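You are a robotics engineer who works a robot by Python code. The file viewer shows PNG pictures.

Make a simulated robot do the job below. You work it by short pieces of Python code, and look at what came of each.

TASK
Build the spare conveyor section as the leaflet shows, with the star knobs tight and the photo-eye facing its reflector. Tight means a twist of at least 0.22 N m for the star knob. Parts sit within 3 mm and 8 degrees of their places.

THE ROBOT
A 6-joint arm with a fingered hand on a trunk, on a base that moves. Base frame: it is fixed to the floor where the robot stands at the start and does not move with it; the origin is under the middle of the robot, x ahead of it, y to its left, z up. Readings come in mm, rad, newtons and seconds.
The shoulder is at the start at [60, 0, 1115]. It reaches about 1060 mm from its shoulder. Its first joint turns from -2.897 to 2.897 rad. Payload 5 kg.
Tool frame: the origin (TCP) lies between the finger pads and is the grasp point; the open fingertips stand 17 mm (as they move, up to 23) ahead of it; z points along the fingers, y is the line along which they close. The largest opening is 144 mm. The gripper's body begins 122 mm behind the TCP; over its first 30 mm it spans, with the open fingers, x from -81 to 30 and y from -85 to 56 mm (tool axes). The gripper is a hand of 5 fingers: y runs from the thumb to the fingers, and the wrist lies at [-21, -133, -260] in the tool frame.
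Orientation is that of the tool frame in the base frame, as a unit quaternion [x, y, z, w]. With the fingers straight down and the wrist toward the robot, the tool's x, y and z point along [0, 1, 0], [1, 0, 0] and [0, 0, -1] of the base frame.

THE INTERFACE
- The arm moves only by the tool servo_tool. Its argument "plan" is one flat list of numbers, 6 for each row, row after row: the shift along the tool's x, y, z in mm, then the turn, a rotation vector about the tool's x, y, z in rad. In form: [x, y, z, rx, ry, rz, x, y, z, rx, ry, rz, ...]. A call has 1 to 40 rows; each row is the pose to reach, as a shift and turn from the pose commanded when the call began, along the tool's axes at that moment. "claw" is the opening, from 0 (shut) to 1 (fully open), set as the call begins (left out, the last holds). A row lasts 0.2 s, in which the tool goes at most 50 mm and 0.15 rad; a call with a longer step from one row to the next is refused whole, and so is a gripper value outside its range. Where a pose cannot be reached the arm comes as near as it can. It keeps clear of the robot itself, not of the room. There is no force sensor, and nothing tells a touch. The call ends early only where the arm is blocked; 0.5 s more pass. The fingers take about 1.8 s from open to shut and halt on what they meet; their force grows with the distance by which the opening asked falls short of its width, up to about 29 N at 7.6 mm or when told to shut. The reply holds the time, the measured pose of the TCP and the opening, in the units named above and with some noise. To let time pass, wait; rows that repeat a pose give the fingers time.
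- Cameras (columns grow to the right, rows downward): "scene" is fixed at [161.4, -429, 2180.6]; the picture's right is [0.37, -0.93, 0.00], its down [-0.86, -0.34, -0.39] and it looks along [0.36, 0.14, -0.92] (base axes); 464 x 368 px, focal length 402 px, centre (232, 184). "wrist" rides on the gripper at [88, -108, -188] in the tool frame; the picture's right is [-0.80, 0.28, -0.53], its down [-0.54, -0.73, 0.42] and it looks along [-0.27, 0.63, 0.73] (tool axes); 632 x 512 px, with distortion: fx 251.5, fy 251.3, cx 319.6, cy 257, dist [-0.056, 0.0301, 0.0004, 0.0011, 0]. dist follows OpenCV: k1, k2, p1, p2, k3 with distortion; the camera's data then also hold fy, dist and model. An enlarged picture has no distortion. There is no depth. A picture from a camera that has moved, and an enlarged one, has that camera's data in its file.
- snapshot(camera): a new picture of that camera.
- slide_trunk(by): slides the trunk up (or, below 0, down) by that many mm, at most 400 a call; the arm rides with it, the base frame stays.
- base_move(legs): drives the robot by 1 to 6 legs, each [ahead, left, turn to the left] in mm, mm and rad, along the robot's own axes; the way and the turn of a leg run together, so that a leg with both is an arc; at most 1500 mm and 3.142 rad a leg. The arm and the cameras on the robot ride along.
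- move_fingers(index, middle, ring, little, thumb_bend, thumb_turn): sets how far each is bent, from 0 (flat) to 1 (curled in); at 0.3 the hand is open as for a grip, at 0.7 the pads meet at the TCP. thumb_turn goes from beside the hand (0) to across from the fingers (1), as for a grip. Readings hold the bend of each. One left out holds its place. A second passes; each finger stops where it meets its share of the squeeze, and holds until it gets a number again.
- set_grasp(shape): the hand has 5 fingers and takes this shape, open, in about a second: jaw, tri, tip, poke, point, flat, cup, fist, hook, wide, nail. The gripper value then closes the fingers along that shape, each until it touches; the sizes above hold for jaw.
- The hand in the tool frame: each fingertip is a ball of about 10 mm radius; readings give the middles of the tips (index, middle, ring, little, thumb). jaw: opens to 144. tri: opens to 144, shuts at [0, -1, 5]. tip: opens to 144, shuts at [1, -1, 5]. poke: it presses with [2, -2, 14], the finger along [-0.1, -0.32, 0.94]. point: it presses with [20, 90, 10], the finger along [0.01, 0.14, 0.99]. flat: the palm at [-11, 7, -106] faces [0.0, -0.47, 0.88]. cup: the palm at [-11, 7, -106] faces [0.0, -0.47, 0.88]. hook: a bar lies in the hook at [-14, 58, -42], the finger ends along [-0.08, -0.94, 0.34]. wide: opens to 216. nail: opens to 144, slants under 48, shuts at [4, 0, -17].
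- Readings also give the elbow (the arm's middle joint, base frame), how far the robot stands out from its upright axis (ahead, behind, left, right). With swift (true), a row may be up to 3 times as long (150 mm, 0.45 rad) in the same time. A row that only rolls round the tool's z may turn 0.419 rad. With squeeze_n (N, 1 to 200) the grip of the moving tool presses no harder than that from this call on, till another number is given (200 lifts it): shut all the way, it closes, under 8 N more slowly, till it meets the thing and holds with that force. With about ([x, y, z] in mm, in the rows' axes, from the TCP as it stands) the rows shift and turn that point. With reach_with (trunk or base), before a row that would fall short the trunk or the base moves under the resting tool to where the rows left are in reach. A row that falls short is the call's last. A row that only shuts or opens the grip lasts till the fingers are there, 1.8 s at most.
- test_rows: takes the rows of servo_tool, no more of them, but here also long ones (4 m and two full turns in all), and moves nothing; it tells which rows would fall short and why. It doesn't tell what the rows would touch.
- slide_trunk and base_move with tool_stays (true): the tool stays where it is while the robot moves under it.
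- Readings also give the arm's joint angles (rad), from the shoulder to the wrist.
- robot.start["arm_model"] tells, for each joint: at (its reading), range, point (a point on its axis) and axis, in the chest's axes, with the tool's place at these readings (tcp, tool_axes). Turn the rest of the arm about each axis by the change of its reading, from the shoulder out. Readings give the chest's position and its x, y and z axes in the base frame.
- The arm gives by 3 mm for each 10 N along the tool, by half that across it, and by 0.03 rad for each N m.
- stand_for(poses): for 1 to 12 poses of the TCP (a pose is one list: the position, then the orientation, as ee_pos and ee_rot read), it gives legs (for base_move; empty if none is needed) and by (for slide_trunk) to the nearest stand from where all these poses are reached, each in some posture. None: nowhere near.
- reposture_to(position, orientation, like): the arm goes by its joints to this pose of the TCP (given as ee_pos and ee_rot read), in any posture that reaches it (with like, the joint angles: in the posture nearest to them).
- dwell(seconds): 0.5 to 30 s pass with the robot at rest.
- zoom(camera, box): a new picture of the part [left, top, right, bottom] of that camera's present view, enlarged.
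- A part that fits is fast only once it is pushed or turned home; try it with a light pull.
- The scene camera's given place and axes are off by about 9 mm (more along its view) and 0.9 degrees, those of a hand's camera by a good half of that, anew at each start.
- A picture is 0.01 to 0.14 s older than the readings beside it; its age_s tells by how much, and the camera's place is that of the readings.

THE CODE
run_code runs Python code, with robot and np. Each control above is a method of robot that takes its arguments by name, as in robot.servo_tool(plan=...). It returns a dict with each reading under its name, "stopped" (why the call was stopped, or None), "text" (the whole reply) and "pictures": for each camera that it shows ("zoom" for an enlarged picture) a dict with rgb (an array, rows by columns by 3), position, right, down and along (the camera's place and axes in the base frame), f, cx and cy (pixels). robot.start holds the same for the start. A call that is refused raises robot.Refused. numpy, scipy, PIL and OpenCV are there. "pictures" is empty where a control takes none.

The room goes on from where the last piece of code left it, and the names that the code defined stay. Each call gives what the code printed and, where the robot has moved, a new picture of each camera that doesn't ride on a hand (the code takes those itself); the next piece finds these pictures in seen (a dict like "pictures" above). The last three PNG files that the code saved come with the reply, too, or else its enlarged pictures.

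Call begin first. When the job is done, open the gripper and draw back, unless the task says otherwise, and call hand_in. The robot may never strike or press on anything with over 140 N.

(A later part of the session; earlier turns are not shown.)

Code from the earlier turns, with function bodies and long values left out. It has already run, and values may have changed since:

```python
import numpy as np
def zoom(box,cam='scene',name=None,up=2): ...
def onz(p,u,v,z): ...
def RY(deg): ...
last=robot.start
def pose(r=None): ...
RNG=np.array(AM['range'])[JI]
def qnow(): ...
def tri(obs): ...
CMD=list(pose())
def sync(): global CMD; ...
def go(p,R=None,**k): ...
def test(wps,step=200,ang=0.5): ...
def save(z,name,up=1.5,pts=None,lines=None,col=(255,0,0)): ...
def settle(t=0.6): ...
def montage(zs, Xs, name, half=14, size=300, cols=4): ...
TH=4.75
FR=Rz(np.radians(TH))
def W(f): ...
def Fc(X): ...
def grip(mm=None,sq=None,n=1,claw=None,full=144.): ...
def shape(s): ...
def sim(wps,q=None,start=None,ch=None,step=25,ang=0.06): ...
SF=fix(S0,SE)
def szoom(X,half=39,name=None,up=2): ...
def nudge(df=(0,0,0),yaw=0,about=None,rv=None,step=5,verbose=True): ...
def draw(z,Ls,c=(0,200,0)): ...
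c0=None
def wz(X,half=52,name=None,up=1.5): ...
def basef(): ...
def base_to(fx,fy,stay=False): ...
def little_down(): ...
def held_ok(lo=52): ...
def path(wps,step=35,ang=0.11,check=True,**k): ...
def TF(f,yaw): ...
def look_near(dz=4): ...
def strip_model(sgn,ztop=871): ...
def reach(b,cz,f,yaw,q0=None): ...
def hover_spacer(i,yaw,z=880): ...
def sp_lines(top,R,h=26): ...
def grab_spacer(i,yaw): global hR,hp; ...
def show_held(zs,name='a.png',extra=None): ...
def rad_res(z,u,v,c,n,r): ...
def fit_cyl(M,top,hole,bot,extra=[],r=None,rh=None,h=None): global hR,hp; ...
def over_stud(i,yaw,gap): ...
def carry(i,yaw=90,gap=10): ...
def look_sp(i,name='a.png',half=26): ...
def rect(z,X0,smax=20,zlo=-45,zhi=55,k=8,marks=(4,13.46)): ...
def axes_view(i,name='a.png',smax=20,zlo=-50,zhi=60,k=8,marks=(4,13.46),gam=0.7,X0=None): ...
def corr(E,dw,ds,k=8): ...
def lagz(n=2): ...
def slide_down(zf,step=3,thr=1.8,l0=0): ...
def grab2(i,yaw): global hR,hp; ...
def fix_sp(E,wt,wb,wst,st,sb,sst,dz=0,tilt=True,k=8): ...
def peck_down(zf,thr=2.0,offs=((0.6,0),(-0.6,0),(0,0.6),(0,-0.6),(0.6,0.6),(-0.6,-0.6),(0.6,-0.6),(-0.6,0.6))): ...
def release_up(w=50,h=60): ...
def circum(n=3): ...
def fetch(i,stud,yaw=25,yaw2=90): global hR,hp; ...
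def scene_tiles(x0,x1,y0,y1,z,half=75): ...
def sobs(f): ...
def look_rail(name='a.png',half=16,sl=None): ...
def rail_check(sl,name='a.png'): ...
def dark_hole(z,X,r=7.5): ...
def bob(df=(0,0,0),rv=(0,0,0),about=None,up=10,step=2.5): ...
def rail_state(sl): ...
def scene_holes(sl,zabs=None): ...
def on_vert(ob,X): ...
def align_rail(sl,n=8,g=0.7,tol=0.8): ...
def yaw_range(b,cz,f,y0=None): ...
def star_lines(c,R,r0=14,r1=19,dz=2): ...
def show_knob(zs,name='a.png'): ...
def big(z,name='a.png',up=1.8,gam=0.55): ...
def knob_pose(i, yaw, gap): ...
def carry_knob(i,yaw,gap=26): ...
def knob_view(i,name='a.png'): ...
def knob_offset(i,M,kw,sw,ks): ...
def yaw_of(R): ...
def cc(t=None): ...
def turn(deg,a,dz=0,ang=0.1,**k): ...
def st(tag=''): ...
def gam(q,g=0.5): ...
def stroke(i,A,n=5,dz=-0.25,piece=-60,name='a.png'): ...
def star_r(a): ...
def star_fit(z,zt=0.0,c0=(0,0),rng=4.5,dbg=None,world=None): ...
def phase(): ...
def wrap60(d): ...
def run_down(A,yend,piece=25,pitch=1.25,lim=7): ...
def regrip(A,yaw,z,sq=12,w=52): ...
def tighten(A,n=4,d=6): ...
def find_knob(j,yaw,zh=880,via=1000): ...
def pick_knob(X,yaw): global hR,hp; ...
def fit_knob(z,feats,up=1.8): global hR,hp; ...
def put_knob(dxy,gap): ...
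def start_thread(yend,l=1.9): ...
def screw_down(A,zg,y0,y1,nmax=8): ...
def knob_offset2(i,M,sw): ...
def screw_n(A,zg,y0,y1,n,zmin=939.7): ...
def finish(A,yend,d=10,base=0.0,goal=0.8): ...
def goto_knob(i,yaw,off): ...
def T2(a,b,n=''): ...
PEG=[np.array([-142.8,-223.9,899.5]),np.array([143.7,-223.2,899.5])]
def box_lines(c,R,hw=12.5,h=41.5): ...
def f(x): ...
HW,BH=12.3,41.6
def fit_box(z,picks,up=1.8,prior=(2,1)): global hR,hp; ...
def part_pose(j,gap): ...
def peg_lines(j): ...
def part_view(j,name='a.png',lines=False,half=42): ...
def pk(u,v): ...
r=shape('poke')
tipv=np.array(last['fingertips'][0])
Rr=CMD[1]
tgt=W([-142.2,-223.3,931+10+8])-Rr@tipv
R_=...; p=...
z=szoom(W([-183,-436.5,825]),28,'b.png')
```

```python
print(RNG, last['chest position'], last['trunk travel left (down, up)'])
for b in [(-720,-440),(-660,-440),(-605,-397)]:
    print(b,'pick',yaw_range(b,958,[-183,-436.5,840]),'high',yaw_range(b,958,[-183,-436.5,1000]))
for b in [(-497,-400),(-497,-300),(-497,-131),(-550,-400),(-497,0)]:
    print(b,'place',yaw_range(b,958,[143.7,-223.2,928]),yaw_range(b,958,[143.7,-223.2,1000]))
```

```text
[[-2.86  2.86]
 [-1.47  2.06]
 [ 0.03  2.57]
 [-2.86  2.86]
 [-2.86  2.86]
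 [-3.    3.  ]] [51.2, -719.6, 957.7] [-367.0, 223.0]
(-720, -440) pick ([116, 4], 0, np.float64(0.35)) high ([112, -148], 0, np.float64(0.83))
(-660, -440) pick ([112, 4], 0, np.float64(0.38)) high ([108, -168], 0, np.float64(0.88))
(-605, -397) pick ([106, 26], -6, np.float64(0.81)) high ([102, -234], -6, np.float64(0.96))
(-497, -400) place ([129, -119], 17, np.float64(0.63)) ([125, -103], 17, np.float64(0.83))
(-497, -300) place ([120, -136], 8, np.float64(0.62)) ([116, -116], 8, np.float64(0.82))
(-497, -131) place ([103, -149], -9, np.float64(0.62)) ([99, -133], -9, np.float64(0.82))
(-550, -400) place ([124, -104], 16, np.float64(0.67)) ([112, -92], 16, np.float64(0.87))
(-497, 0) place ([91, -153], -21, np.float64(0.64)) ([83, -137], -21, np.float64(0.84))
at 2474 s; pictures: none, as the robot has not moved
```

```python
for b in [(-780,-440),(-720,-440),(-660,-440),(-605,-397)]:
    for yw in (-8,-180-8):
        for zz in (840,1000):
            q=reach(b,958,[-183,-436.5,zz],yw); print(b,yw,zz,q)
for b in [(-497,-400),(-497,-300),(-497,-131)]:
    for yw in (98,-82):
        q=reach(b,958,[143.7,-223.2,928],yw); print('place',b,yw,q)
print(SF['position'],Fc(np.array(SF['position'])))
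```

```text
(-780, -440) -8 840 [ 0.02  0.02  2.18 -0.36  0.36  0.28]
(-780, -440) -8 1000 [ 0.02 -0.13  1.93 -0.34  0.82 -0.01]
(-780, -440) -188 840 [ 0.01  0.75  1.14 -0.84  2.43  2.36]
(-780, -440) -188 1000 None
(-720, -440) -8 840 [ 0.02 -0.14  2.35 -0.36  0.35  0.29]
(-720, -440) -8 1000 [ 0.02 -0.3   2.08 -0.34  0.84 -0.02]
(-720, -440) -188 840 [ 0.01  0.56  1.44 -0.7   2.23  2.48]
(-720, -440) -188 1000 None
(-660, -440) -8 840 [ 0.02 -0.33  2.51 -0.35  0.37  0.26]
(-660, -440) -8 1000 [ 0.02 -0.48  2.22 -0.35  0.89 -0.04]
(-660, -440) -188 840 [ 0.01  0.4   1.68 -0.62  2.09  2.56]
(-660, -440) -188 1000 [ 0.01  0.29  1.43 -1.17  2.83  2.04]
(-605, -397) -8 840 None
(-605, -397) -8 1000 [ 0.21 -0.65  2.32 -0.21  0.96 -0.33]
(-605, -397) -188 840 [ 0.1   0.27  1.87 -0.63  2.02  2.52]
(-605, -397) -188 1000 [ 0.1   0.14  1.63 -1.12  2.71  2.05]
place (-497, -400) 98 [-0.05  0.53  1.27  0.13  1.71 -2.29]
place (-497, -400) -82 [-0.49  0.52  1.28 -1.23  1.95  1.37]
place (-497, -300) 98 [ 0.11  0.53  1.27  0.05  1.84 -2.47]
place (-497, -300) -82 [-0.34  0.4   1.47 -1.18  1.77  1.37]
place (-497, -131) 98 [ 0.37  0.66  1.07 -0.17  2.14 -2.8 ]
place (-497, -131) -82 [-0.04  0.3   1.61 -1.12  1.5   1.28]
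[ 156.45 -435.95 2188.1 ] [-476.83 -123.27 2188.1 ]
at 2474 s; pictures: none, as the robot has not moved
```

```python
A=W([-70,-420,1010])
wps=[(W([-100,-330,1025]),CMD[1])]+[(A,RY(TH+y))for y in np.arange(90,-151,-30)]+[(W([-130,-430,970]),RY(TH-165)),(W([-183,-436.5,920]),RY(TH-180))]
ok,Qs,mx=sim(wps); print(ok,mx); print(np.array(Qs)[::6]); print(test(wps))
```

```text
True 0.11829545925799168
[[-0.07 -0.01  1.74  0.12  1.77 -2.29]
 [ 0.2   0.13  1.6  -0.02  1.99 -2.57]
 [ 0.34  0.14  1.61  0.06  1.84 -2.38]
 [ 0.36  0.01  1.76  0.2   1.56 -2.  ]
 [ 0.33 -0.12  1.89  0.27  1.27 -1.59]
 [ 0.27 -0.23  2.    0.19  1.02 -1.08]
 [ 0.15 -0.3   2.05 -0.11  0.87 -0.43]
 [ 0.01 -0.31  2.06 -0.54  0.92  0.25]
 [-0.11 -0.25  2.01 -0.87  1.15  0.73]
 [-0.19 -0.15  1.92 -1.07  1.44  1.02]
 [-0.22 -0.02  1.79 -1.19  1.74  1.2 ]
 [-0.21  0.11  1.64 -1.27  2.04  1.32]
 [-0.17  0.23  1.48 -1.36  2.34  1.39]
 [-0.12  0.34  1.34 -1.48  2.66  1.4 ]
 [-0.05  0.31  1.44 -1.32  2.67  1.69]
 [ 0.04  0.19  1.74 -0.93  2.36  2.19]]
would fall short: row 14, 15, 16, 17, 18, 19, 20 (row 14: joint 6 at its end (1 is at the shoulder); short by 1.0 mm and 2.758 rad; another posture of the arm reaches the last pose; with reach_with the robot looks for a place from which the rows are in reach)
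fingertips at the last pose, as now bent (base frame): [[446.0, -738.0, 914.0], [444.0, -714.0, 915.0], [483.0, -688.0, 998.0], [483.0, -671.0, 1007.0], [507.0, -721.0, 916.0]]
at 2474 s; pictures: scene
```

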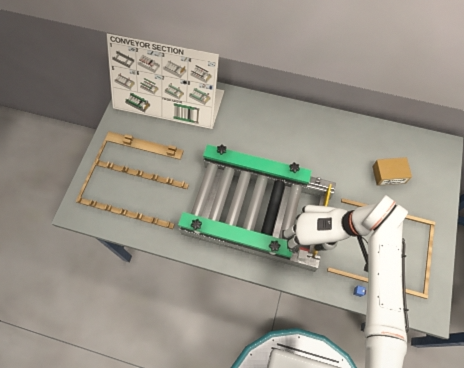

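```python
w1=wps[:6]; print(test(w1))
path(w1,step=40); print(qnow())
w2=wps[6:]; print(test(w2))
```

```text
every row is in reach
fingertips at the last pose, as now bent (base frame): [[620.0, -700.0, 1004.0], [610.0, -722.0, 1005.0], [563.0, -725.0, 1088.0], [554.0, -740.0, 1097.0], [558.0, -684.0, 1006.0]]
t 2479.3 p [ 586.9 -698.1 1010.1] yaw -25.2 err [ 0.44 -0.13  0.1 ] [-0.19 -0.12  0.09] w 43.1 q [-0.06 -0.28  2.04 -0.73  1.02  0.53] chest z 957.7 
[-0.06 -0.28  2.04 -0.73  1.02  0.53]
every row is in reach
fingertips at the last pose, as now bent (base frame): [[446.0, -738.0, 914.0], [444.0, -714.0, 915.0], [483.0, -688.0, 998.0], [483.0, -672.0, 1007.0], [508.0, -721.0, 916.0]]
at 2479 s; pictures: scene
```

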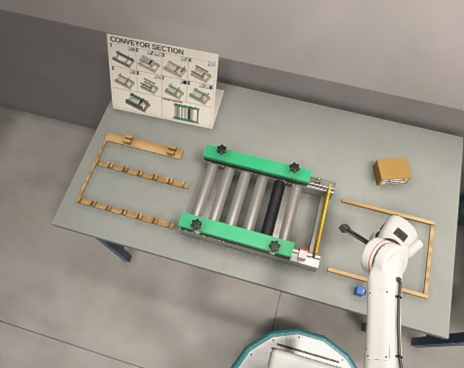

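```python
ze=szoom(W([-183,-436.5,825]),28)
zr=szoom(W(PEG[0])+[0,0,15],28,'b.png')
path(w2,step=35); settle(0.5)
go(W([-182,-435,880]),RY(TH-180),step=15); settle(0.5)
zw=wz(W([-182,-435,825]),55)
M0=montage([gam(zw,0.8),gam(ze,0.8)],[W([-182,-435,825])]*2,'a.png',half=42,size=790,cols=2)
```

```text
Traceback (most recent call last):
  File "code276", line 3, in <module>
    path(w2,step=35); settle(0.5)
    ~~~~^^^^^^^^^^^^
  File "code110", line 6, in path
    if not ok or mx>0.4: raise Stop('model says unreachable or singular: %s %s %s'%(ok,mx,Qs[-1]))
                         ^^^^^^^^^^^^^^^^^^^^^^^^^^^^^^^^^^^^^^^^^^^^^^^^^^^^^^^^^^^^^^^^^^^^^^^^^
Stop: model says unreachable or singular: False 0.0701349940032715 [-0.1   0.37  1.3  -1.54  2.79  1.39]
at 2479 s; pictures: b.png
```

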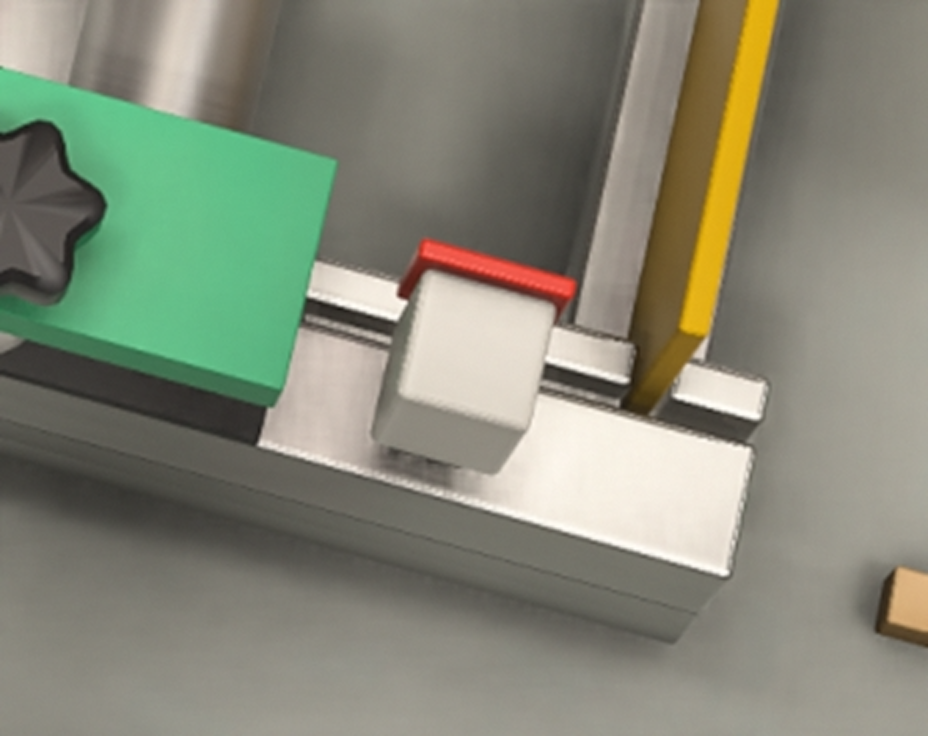

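```python
w2=[(W([-90,-425,985]),RY(TH-60)),(W([-115,-430,965]),RY(TH-90)),(W([-140,-433,950]),RY(TH-120)),(W([-165,-435,935]),RY(TH-150)),(W([-182,-435,920]),RY(TH-180))]
print(sim(w2)[0],test(w2))
path(w2,step=35); settle(0.5)
go(W([-182,-435,880]),RY(TH-180),step=15); settle(0.5)
zw=wz(W([-182,-435,825]),55)
M0=montage([gam(zw,0.8),gam(ze,0.8)],[W([-182,-435,825])]*2,'a.png',half=42,size=790,cols=2)
```

```text
True every row is in reach
fingertips at the last pose, as now bent (base frame): [[447.0, -737.0, 914.0], [445.0, -713.0, 915.0], [484.0, -686.0, 998.0], [484.0, -670.0, 1007.0], [508.0, -719.0, 916.0]]
t 2485.2 p [ 474.9 -722.7  918.7] yaw -175.4 err [-1.19 -0.5  -1.3 ] [-0.25  0.23 -0.13] w 43.1 q [ 0.05  0.19  1.77 -0.87  2.31  2.26] chest z 957.3 
t 2486.7 p [ 476.3 -722.7  882. ] yaw -175.2 err [ 0.21 -0.5   2.  ] [-0.41  0.23  0.03] w 43.1 q [ 0.05  0.23  1.82 -0.78  2.17  2.36] chest z 957.3
at 2487 s; pictures: scene, a.png
```

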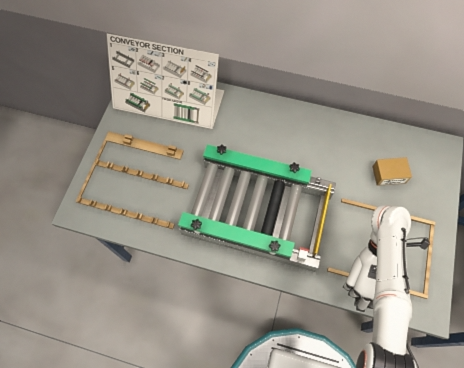

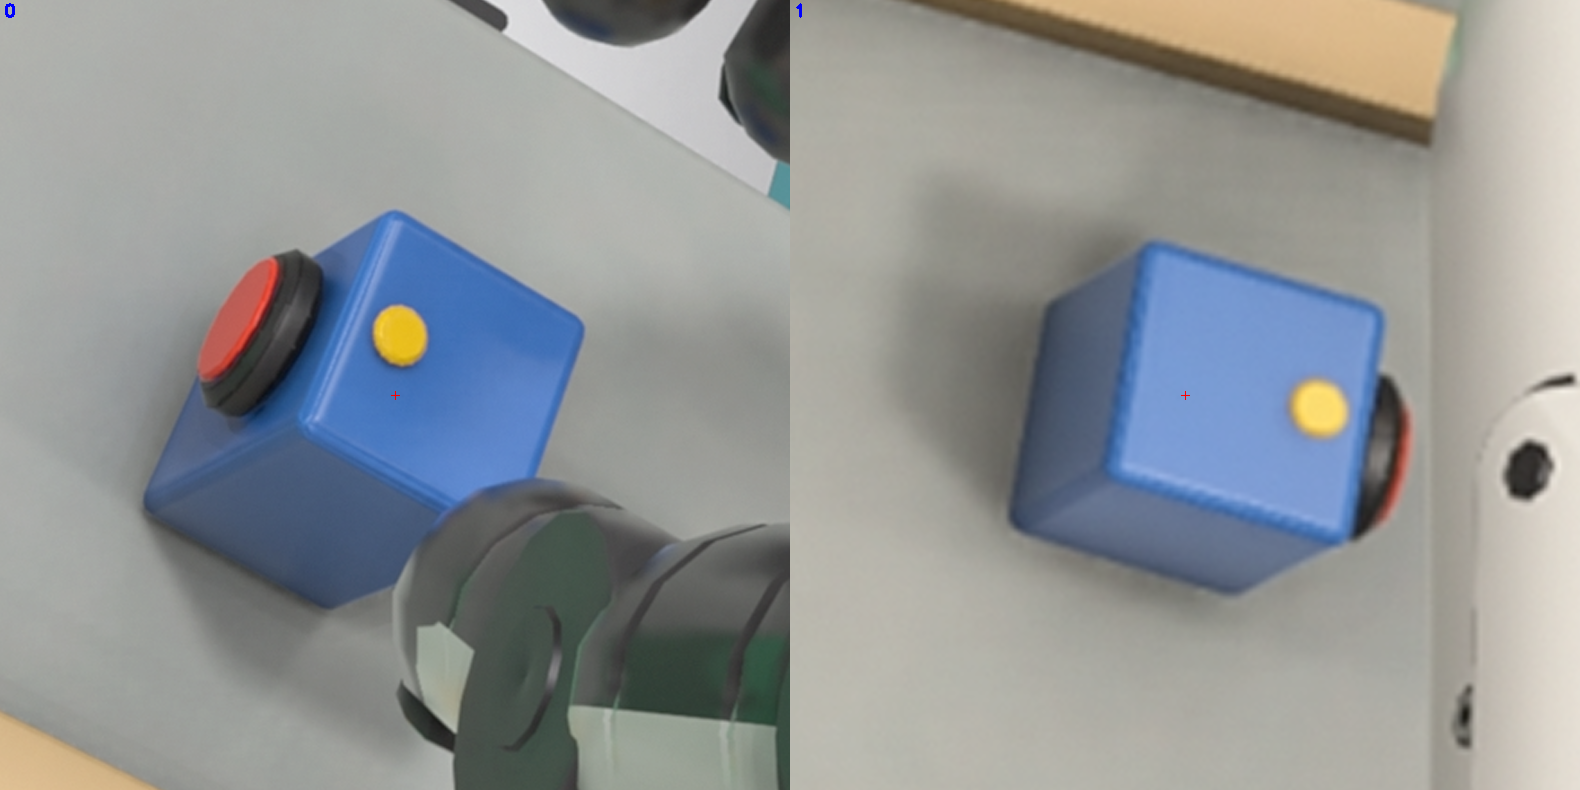

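```python
for nm,a,b in [('top --',(395,211),(1344,541)),('top +-',(303,427),(1384,310)),('top -+',(584,326),(1112,472)),('led',(400,336),(1319,408))]:
    X,r=tri([pk(*a),pk(*b)]); print(nm,Fc(X),r)
for zt in (843,844,845):
    P=[Fc(onz(*pk(*a),zt)) for a in [(395,209),(302,428),(586,325)]]; B=[Fc(onz(*pk(*a),zt-41.6)) for a in [(142,509),(328,610)]]
    print(zt,P,B,(P[1]+P[2])/2)
P=[Fc(onz(*pk(*a),842)) for a in [(1148,239),(1387,308),(1346,544),(1110,473)]]; print(np.array(P),np.mean(P,0))
```

```text
top -- [-194.27 -448.85  839.28] [1.68 1.68]
top +- [-169.47 -449.17  839.3 ] [1.66 1.66]
top -+ [-193.89 -424.5   839.45] [1.79 1.79]
led [-181.81 -443.86  840.99] [1.63 1.63]
843 [array([-191.46, -448.9 ,  843.  ]), array([-166.71, -449.26,  843.  ]), array([-191.06, -424.6 ,  843.  ])] [array([-167.  , -448.75,  801.4 ]), array([-166.77, -424.56,  801.4 ])] [-178.89 -436.93  843.  ]
844 [array([-190.95, -449.24,  844.  ]), array([-166.31, -449.59,  844.  ]), array([-190.55, -425.04,  844.  ])] [array([-166.66, -449.03,  802.4 ]), array([-166.43, -424.93,  802.4 ])] [-178.43 -437.32  844.  ]
845 [array([-190.44, -449.57,  845.  ]), array([-165.91, -449.93,  845.  ]), array([-190.05, -425.48,  845.  ])] [array([-166.32, -449.32,  803.4 ]), array([-166.09, -425.31,  803.4 ])] [-177.98 -437.7   845.  ]
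[[-170.79 -424.86  842.  ]
 [-170.9  -450.01  842.  ]
 [-196.12 -449.77  842.  ]
 [-195.78 -425.06  842.  ]] [-183.4  -437.43  842.  ]
at 2487 s; pictures: none, as the robot has not moved
```

```python
go(W([-179.3,-436.7,862]),RY(TH-180),step=8); settle(0.4)
go(W([-179.3,-436.7,846]),RY(TH-180),step=5); settle(0.5)
zw=wz(W([-179,-437,825]),55)
c0=W([-178.9,-436.9,843]); 
M0=montage([draw(gam(zw,0.8),box_lines(c0,RY(TH-180),HW,BH),(255,0,0)),gam(szoom(W([-179,-437,835]),28),0.8)],[W([-179,-437,828])]*2,'a.png',half=42,size=790,cols=2)
print(last['fingertips'])
```

```text
t 2488.2 p [ 479.4 -724.5  861.2] yaw -175.2 err [ 0.48 -0.83 -0.8 ] [-0.41  0.23  0.03] w 43.1 q [ 0.05  0.25  1.84 -0.75  2.1   2.39] chest z 957.3 
Traceback (most recent call last):
  File "code279", line 1, in <module>
    go(W([-179.3,-436.7,862]),RY(TH-180),step=8); settle(0.4)
                                                  ~~~~~~^^^^^
  File "code18", line 3, in settle
    return upd(robot.dwell(seconds=t))
               ~~~~~~~~~~~^^^^^^^^^^^
Refused: 0.4 is not a number from 0.5 to 30
at 2488 s; pictures: scene
```

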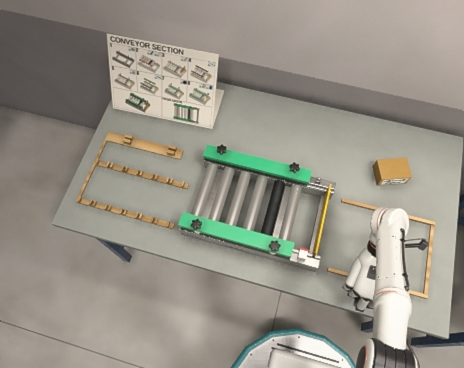

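```python
go(W([-179.3,-436.7,846]),RY(TH-180),step=5); settle(0.5)
zw=wz(W([-179,-437,825]),55)
c0=W([-178.9,-436.9,843]); 
M0=montage([draw(gam(zw,0.8),box_lines(c0,RY(TH-180),HW,BH),(255,0,0)),gam(szoom(W([-179,-437,835]),28),0.8)],[W([-179,-437,828])]*2,'a.png',half=42,size=790,cols=2)
print(last['fingertips'],Fc(pose()[0]))
```

```text
t 2489.4 p [ 478.  -723.8  846.3] yaw -175.2 err [-0.92 -0.13  0.3 ] [-0.41  0.23  0.03] w 43.1 q [ 0.05  0.27  1.85 -0.72  2.05  2.42] chest z 957.3 
[[12.2, 30.7, 5.8], [-11.5, 30.7, 5.0], [-34.3, -10.4, -77.7], [-50.9, -12.0, -87.5], [0.1, -31.8, 4.3]] [-180.23 -436.86  846.5 ]
at 2490 s; pictures: scene, a.png
```

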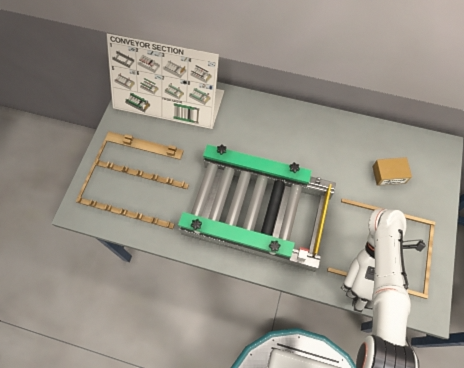

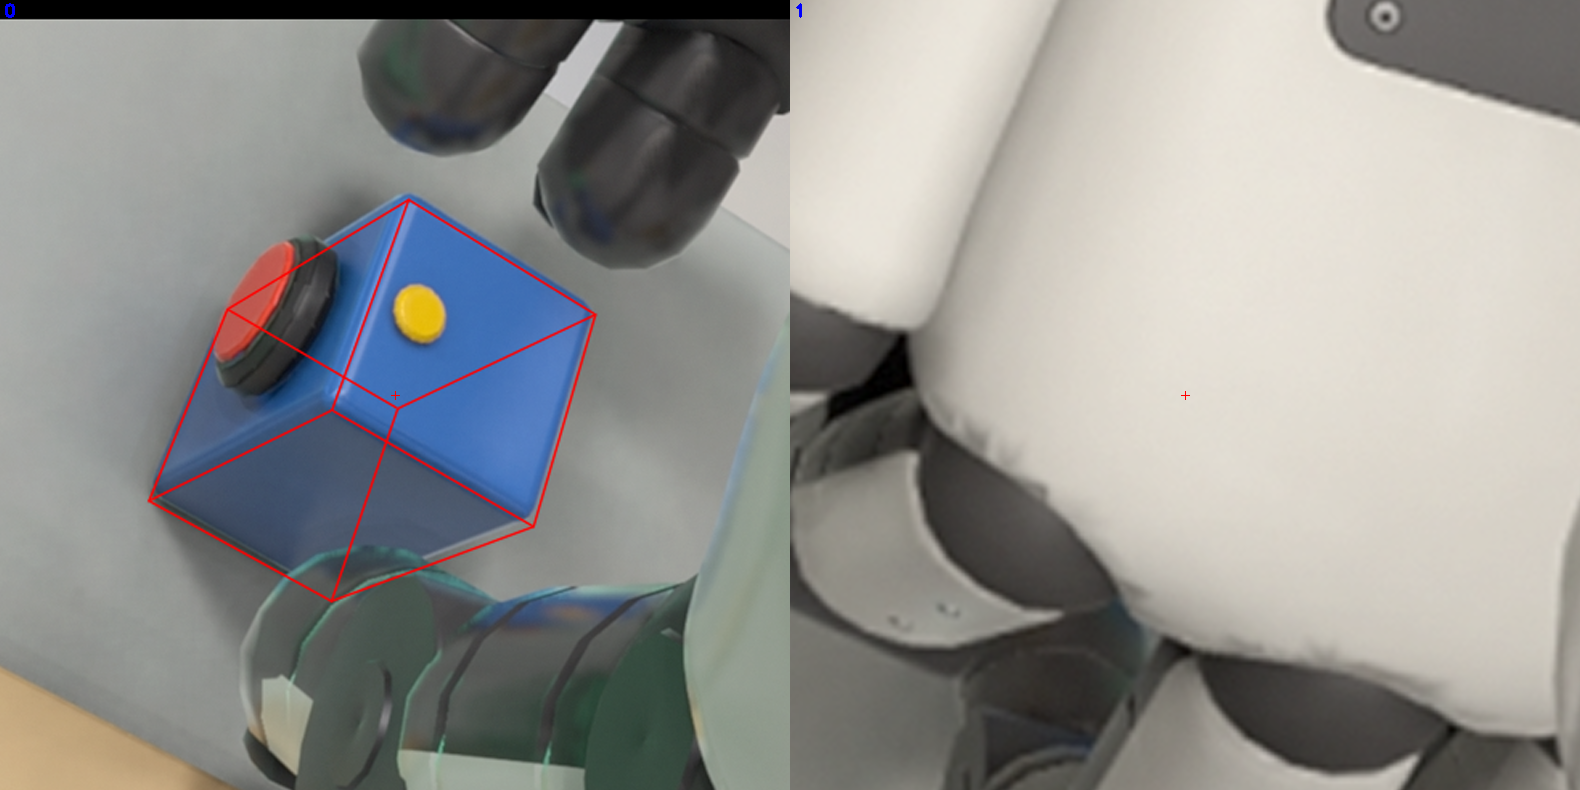

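```python
go(W([-179.3,-436.7,840.7]),RY(TH-180),step=3); settle(0.5)
grip(0,sq=10,n=5)
print(lagz(2))
go(CMD[0]+[0,0,24],step=4); settle(0.6)
print(last['width'],last['fingertips'])
p,R_=pose()
zw=wz(p+[0,0,-15],55)
M0=montage([gam(zw,0.8)],[p+[0,0,-15]],'a.png',half=38,size=900,cols=1)
```

```text
t 2490.7 p [ 479.7 -723.8  841.3] yaw -175.1 err [ 0.78 -0.13  0.6 ] [-0.41  0.23  0.19] w 43.1 q [ 0.05  0.28  1.86 -0.7   2.03  2.44] chest z 957.3 
grip w 22.6 tips [[11.4, 18.5, 5.2], [-12.6, 19.7, 5.8], [-35.5, -8.1, -91.4], [-51.5, -8.3, -99.3], [0.5, -23.2, 4.8]] bend [0.65, 0.64, 1.0, 1.0, 0.63, 1.0]
[ 0.76 -0.3   0.7 ]
t 2495.9 p [ 479.8 -724.5  863.9] yaw -175.1 err [ 0.88 -0.83 -0.8 ] [-0.41  0.23  0.19] w 22.6 q [ 0.05  0.25  1.83 -0.75  2.11  2.39] chest z 957.3 
22.6 [[11.4, 18.5, 5.2], [-12.6, 19.7, 5.8], [-35.1, -5.6, -92.8], [-51.5, -8.3, -99.3], [0.5, -23.2, 4.8]]
at 2496 s; pictures: scene, a.png
```

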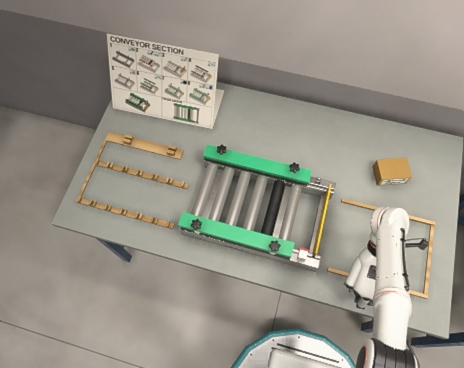

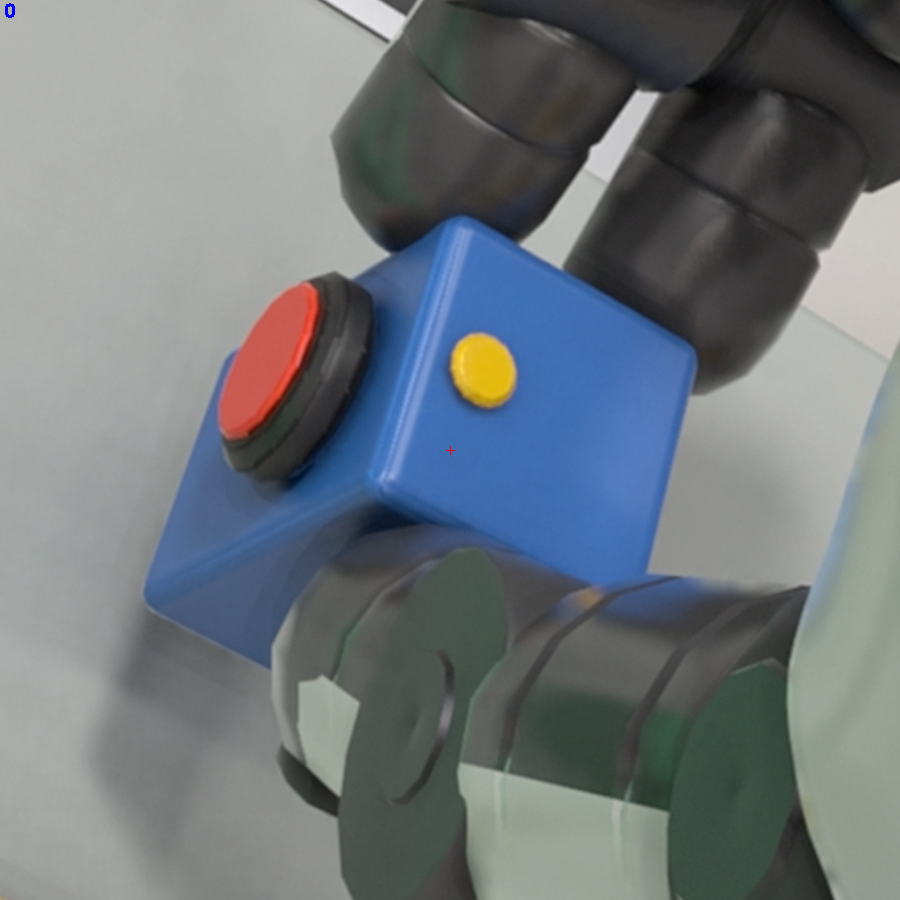

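```python
hp=np.array([0,-1.,-2.]); hR=np.eye(3)
fit_box(M0,[((1,1,0),(459,212)),((1,-1,0),(375,486)),((-1,1,0),(699,352)),((1,-1,1),(141,604)),((1,1,1),(226,353))])
w3=[(W([-182,-435,920]),RY(TH-180)),(W([-165,-435,935]),RY(TH-150)),(W([-140,-433,950]),RY(TH-120)),(W([-115,-430,965]),RY(TH-90)),(W([-90,-425,985]),RY(TH-60)),(W([-60,-420,1000]),RY(TH-30))]
print(sim(w3)[0],test(w3))
path(w3,step=25,ang=0.08)
w4=[(W([-50,-420,1005]),RY(TH+y)) for y in (0,30,60,90)]
print(sim(w4)[0],test(w4))
path(w4,step=25,ang=0.08); settle(0.5); print(last['width'],last['fingertips'])
```

```text
res [ 0.13  0.14  0.1   0.03  0.01 -0.25 -0.17 -0.12  0.13  0.16]
held [ 0.56 -1.41 -1.58] [ 0.62 -0.22 -2.23]
True every row is in reach
fingertips at the last pose, as now bent (base frame): [[619.0, -694.0, 995.0], [610.0, -716.0, 995.0], [576.0, -727.0, 1093.0], [568.0, -740.0, 1100.0], [576.0, -687.0, 996.0]]
t 2505.0 p [ 597.7 -696.1  999.8] yaw -25.4 err [ 1.28  1.05 -0.2 ] [ 0.    0.   -0.17] w 22.1 q [-0.05 -0.24  2.03 -0.73  1.    0.55] chest z 957.3 
True every row is in reach
fingertips at the last pose, as now bent (base frame): [[592.0, -677.0, 999.0], [618.0, -675.0, 1000.0], [643.0, -699.0, 1098.0], [659.0, -700.0, 1105.0], [608.0, -719.0, 1001.0]]
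t 2511.8 p [ 606.9 -694.7 1004.9] yaw 94.9 err [ 0.51  1.62 -0.1 ] [0.11 0.12 0.18] w 22.8 q [ 0.31  0.27  1.46 -0.04  1.99 -2.55] chest z 957.3 
22.8 [[11.8, 18.9, 5.5], [-13.5, 19.7, 4.9], [-35.1, -5.6, -92.8], [-51.5, -8.3, -99.3], [0.6, -22.5, 4.1]]
at 2512 s; pictures: scene
```

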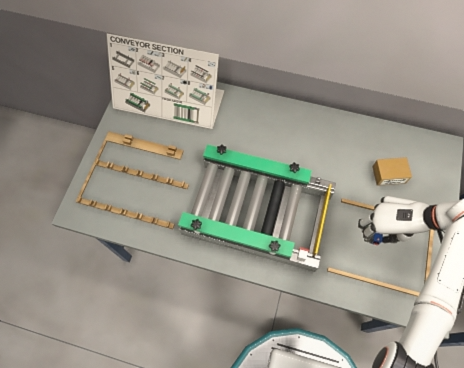

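```python
base_to(-515,-400); sync(); print(Fc(pose()[0]),last['width'])
p1,R1=part_pose(1,55); p2,R2=part_pose(1,24)
wps=[(np.array([*((CMD[0]+p1)/2)[:2],1005]),R1),(p1,R1)]
print(sim(wps+[(p2,R2)])[0],test(wps+[(p2,R2)]))
path(wps,step=25); go(p2,R2,step=6); settle(0.6)
M0=part_view(1)
```

```text
[139.8, -714.7, 0.1] None
t 2513.7 p [ 697.3 -692.2 1004.5] yaw 94.8 err [0. 0. 0.] [0. 0. 0.] w 22.1 q [ 0.31  0.27  1.46 -0.04  1.99 -2.55] chest z 956.8 
base [-516.51 -399.68]
[  40.94 -423.42 1004.5 ] 22.1
True every row is in reach
fingertips at the last pose, as now bent (base frame): [[770.0, -464.0, 958.0], [796.0, -462.0, 959.0], [821.0, -488.0, 1056.0], [837.0, -489.0, 1063.0], [786.0, -506.0, 959.0]]
t 2516.2 p [ 780.6 -483.8  993.7] yaw 92.6 err [-3.02 -1.1  -0.84] [-0.62  0.2   0.11] w 22.0 q [-0.05  0.5   1.15  0.12  1.74 -2.07] chest z 957.5 
t 2518.4 p [ 783.5 -483.5  963.2] yaw 92.6 err [-0.12 -0.8  -0.34] [ 0.19 -0.01  0.11] w 21.7 q [-0.05  0.51  1.22  0.17  1.66 -2.09] chest z 957.5 
top [ 144.89 -223.18  964.23] bottom [ 144.94 -223.12  922.63] yaw 90.1579734411319
at 2519 s; pictures: scene, a.png
```

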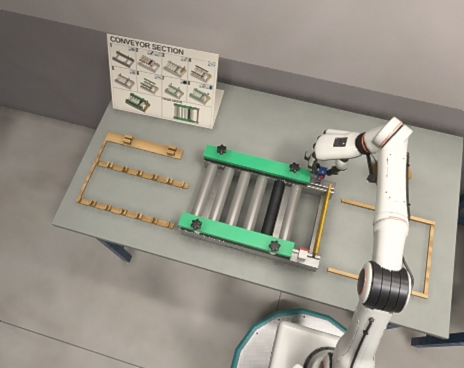

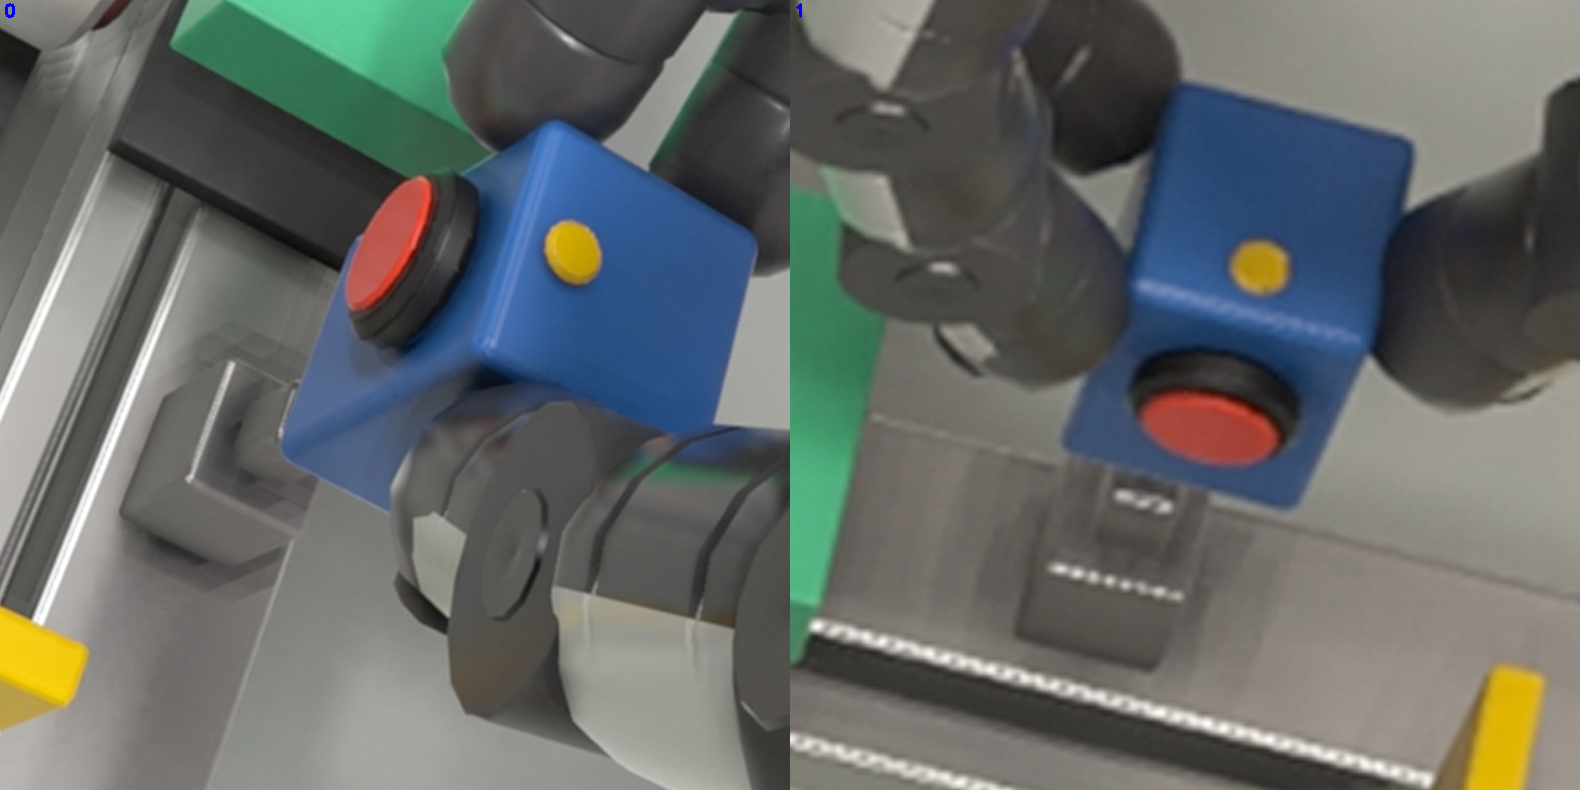

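```python
for nm,a,b in [('block top --',(190,480),(1184,598)),('block top -+',(232,362),(1046,566)),('block bot --',(121,514),(1155,671)),('part top --',(482,349),(1360,344)),('part top -+',(554,121),(1133,287)),('part top ++',(757,240),(1180,82)),('part bot --',(280,455),(1293,513)),('part bot -+',(354,238),(1060,448)),('led',(574,252),(1261,266))]:
    X,r=tri([pk(*a),pk(*b)]); print(nm,Fc(X),r)
es=axes_view(0,'b.png',smax=22,zlo=-50,zhi=65,k=8,marks=(10.6,),X0=W(PEG[1]))
```

```text
block top -- [ 134.94 -230.3   889.81] [0.37 0.37]
block top -+ [ 135.01 -215.35  888.79] [0.3 0.3]
block bot -- [ 134.62 -230.55  870.63] [0.43 0.43]
part top -- [ 131.93 -235.79  964.93] [0.03 0.03]
part top -+ [ 131.81 -212.16  965.28] [0. 0.]
part top ++ [ 156.35 -212.14  964.75] [0.01 0.01]
part bot -- [ 131.69 -236.53  923.94] [0.46 0.46]
part bot -+ [ 131.88 -211.58  923.83] [0.08 0.08]
led [ 136.86 -224.14  966.97] [0. 0.]
e wrist [ 0.74 -0.67  0.  ] e scene [-0.16 -0.99  0.  ] centres at [176, 528, 880, 1232] px/mm 8
at 2519 s; pictures: b.png
```

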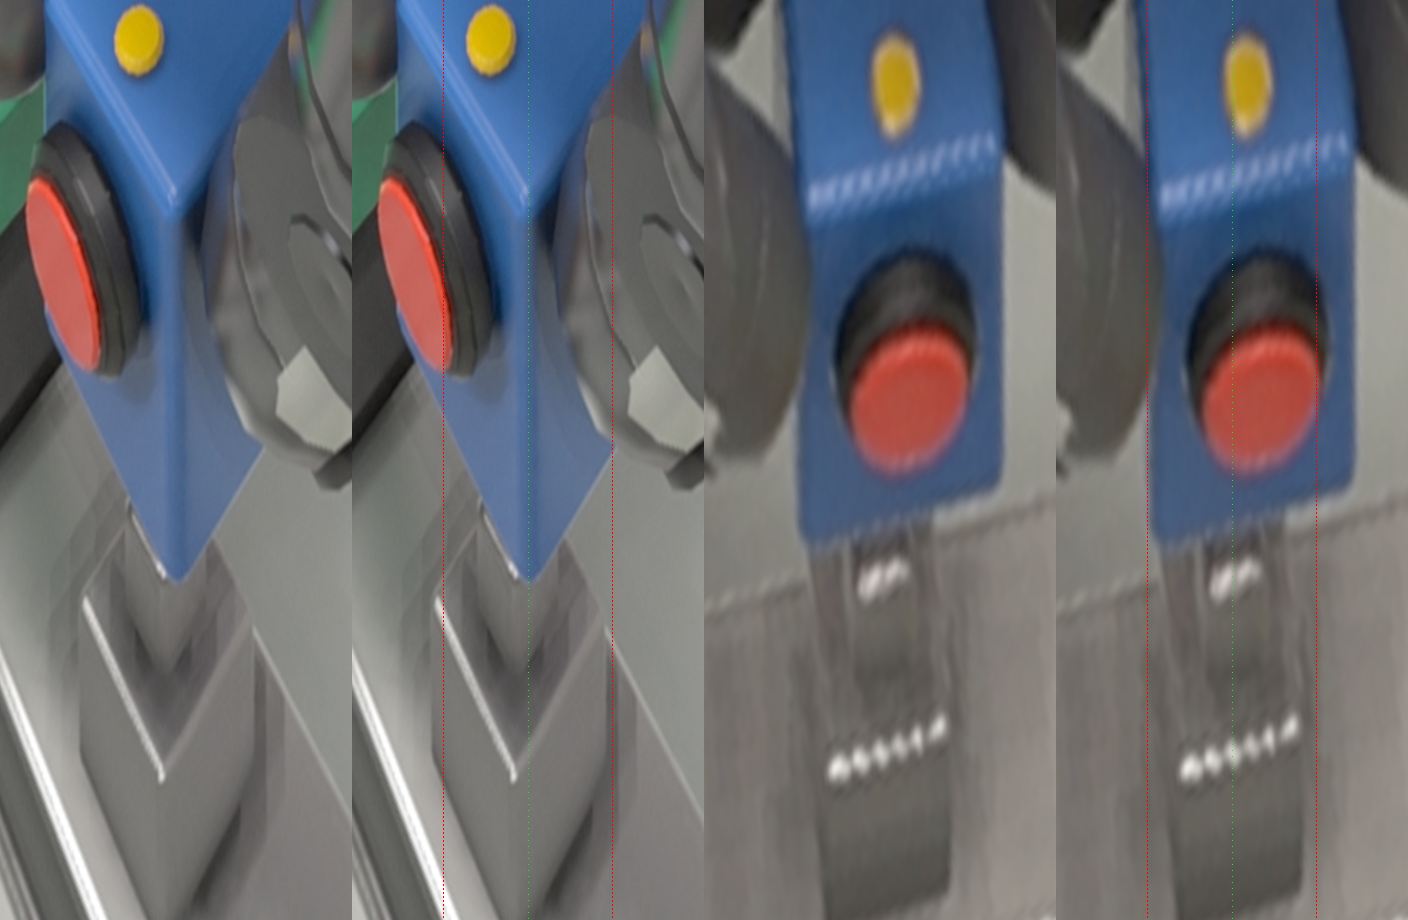

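```python
bob([-1.3,1.1,-13],up=13)
print(Fc(pose()[0]),(pose()[0]-CMD[0])@FR)
M0=part_view(1,half=36)
es=axes_view(0,'b.png',smax=22,zlo=-50,zhi=60,k=8,marks=(10.6,),X0=W(PEG[1]))
```

```text
[ 143.12 -220.19  951.2 ] [0.11 0.51 0.66]
top [ 142.06 -221.06  952.28] bottom [ 142.08 -220.82  910.68] yaw 90.18007601951291
e wrist [ 0.73 -0.69  0.  ] e scene [-0.16 -0.99  0.  ] centres at [176, 528, 880, 1232] px/mm 8
at 2521 s; pictures: scene, a.png, b.png
```

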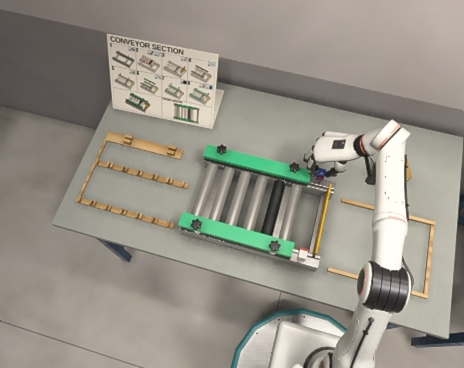

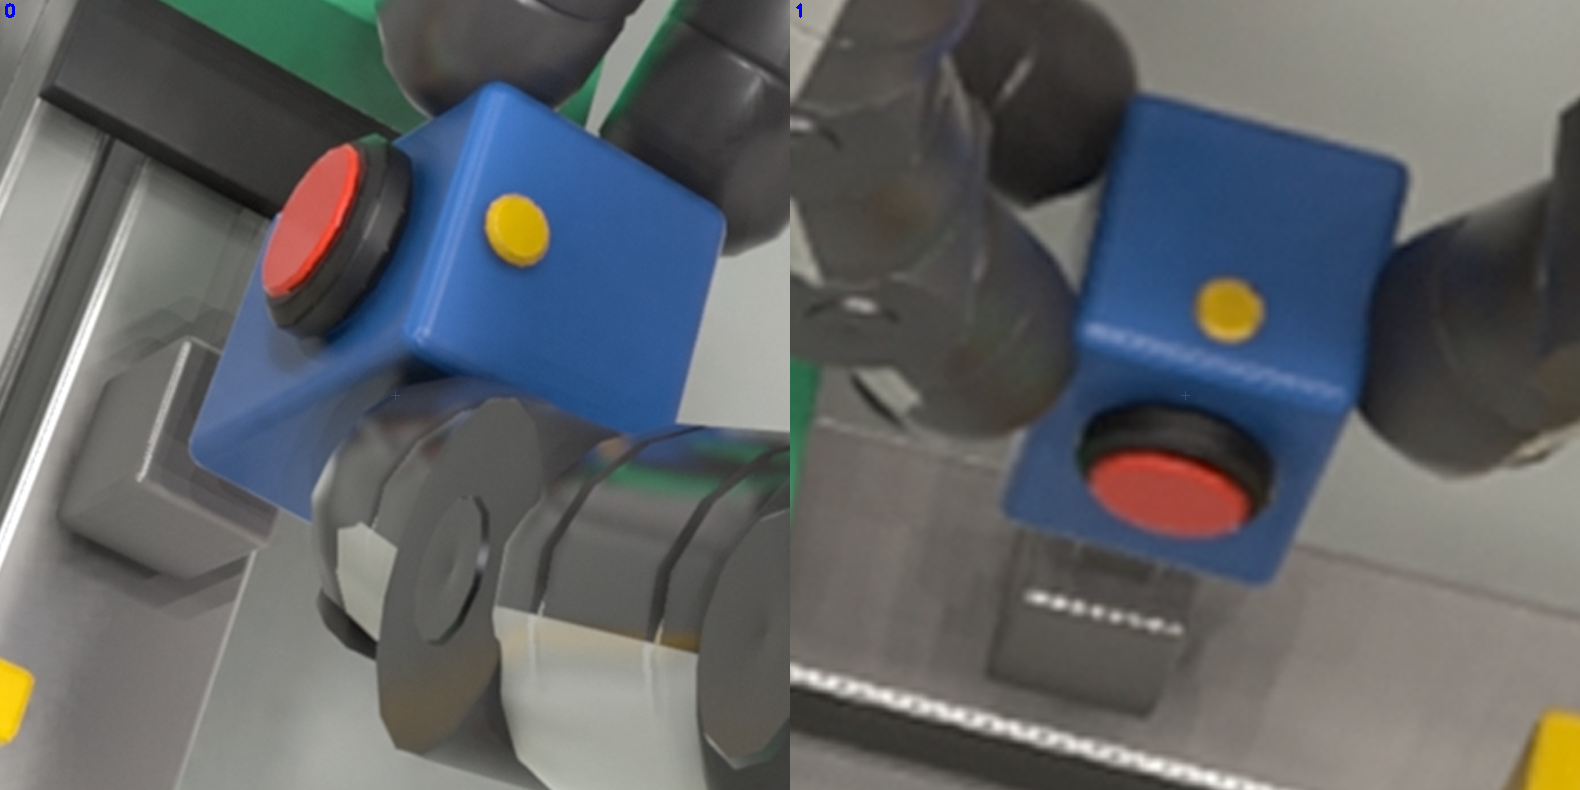

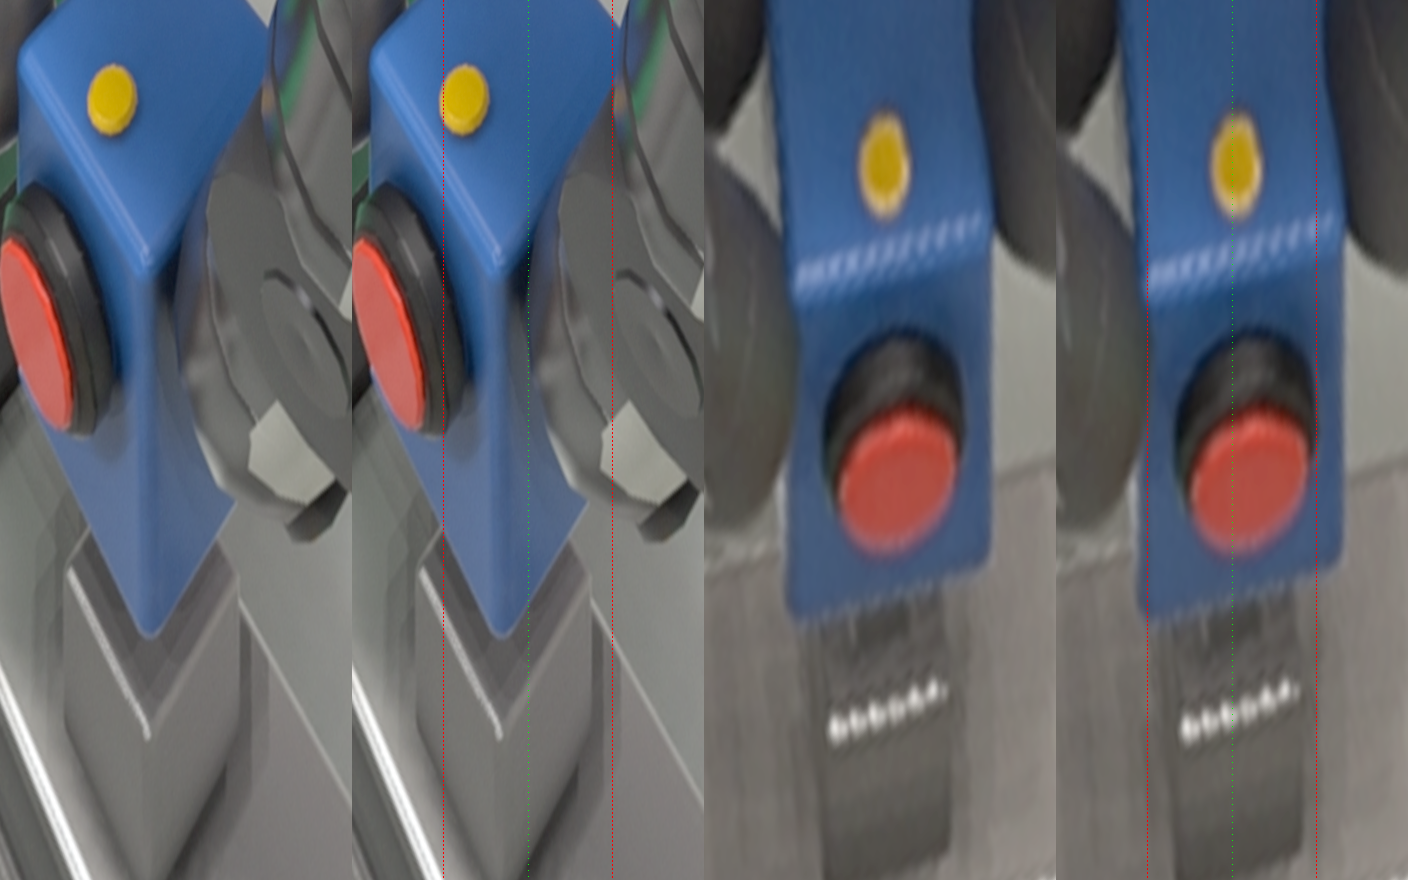

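```python
ok=slide_down(934.5,step=2.5,thr=2.2)
print(ok,Fc(pose()[0]),(pose()[0]-CMD[0])@FR,last['width'],last['fingertips'])
M0=part_view(1,half=36,lines=True)
es=axes_view(0,'b.png',smax=22,zlo=-50,zhi=55,k=8,marks=(10.6,),X0=W(PEG[1]))
```

```text
z 948.0 [ 1.52 -0.61  0.26]; z 945.5 [ 0.54 -1.54 -0.34]; z 943.0 [-0.08 -0.48 -0.34]; z 940.5 [-0.65 -0.13 -0.34]; z 938.0 [ 0.48 -1.03 -0.04]; z 935.5 [-1.05 -0.1   0.86]; z 934.5 [0.67 0.06 0.2 ]; 
True [ 143.68 -220.64  934.7 ] [0.67 0.06 0.2 ] 20.3 [[13.0, 17.1, 5.5], [-12.9, 19.5, 4.9], [-35.1, -5.6, -92.8], [-51.5, -8.3, -99.3], [0.0, -21.6, 4.0]]
top [ 142.46 -221.31  935.18] bottom [ 142.4  -221.25  893.58] yaw 90.08788813914408
e wrist [ 0.73 -0.69  0.  ] e scene [-0.16 -0.99  0.  ] centres at [176, 528, 880, 1232] px/mm 8
at 2528 s; pictures: scene, a.png, b.png
```

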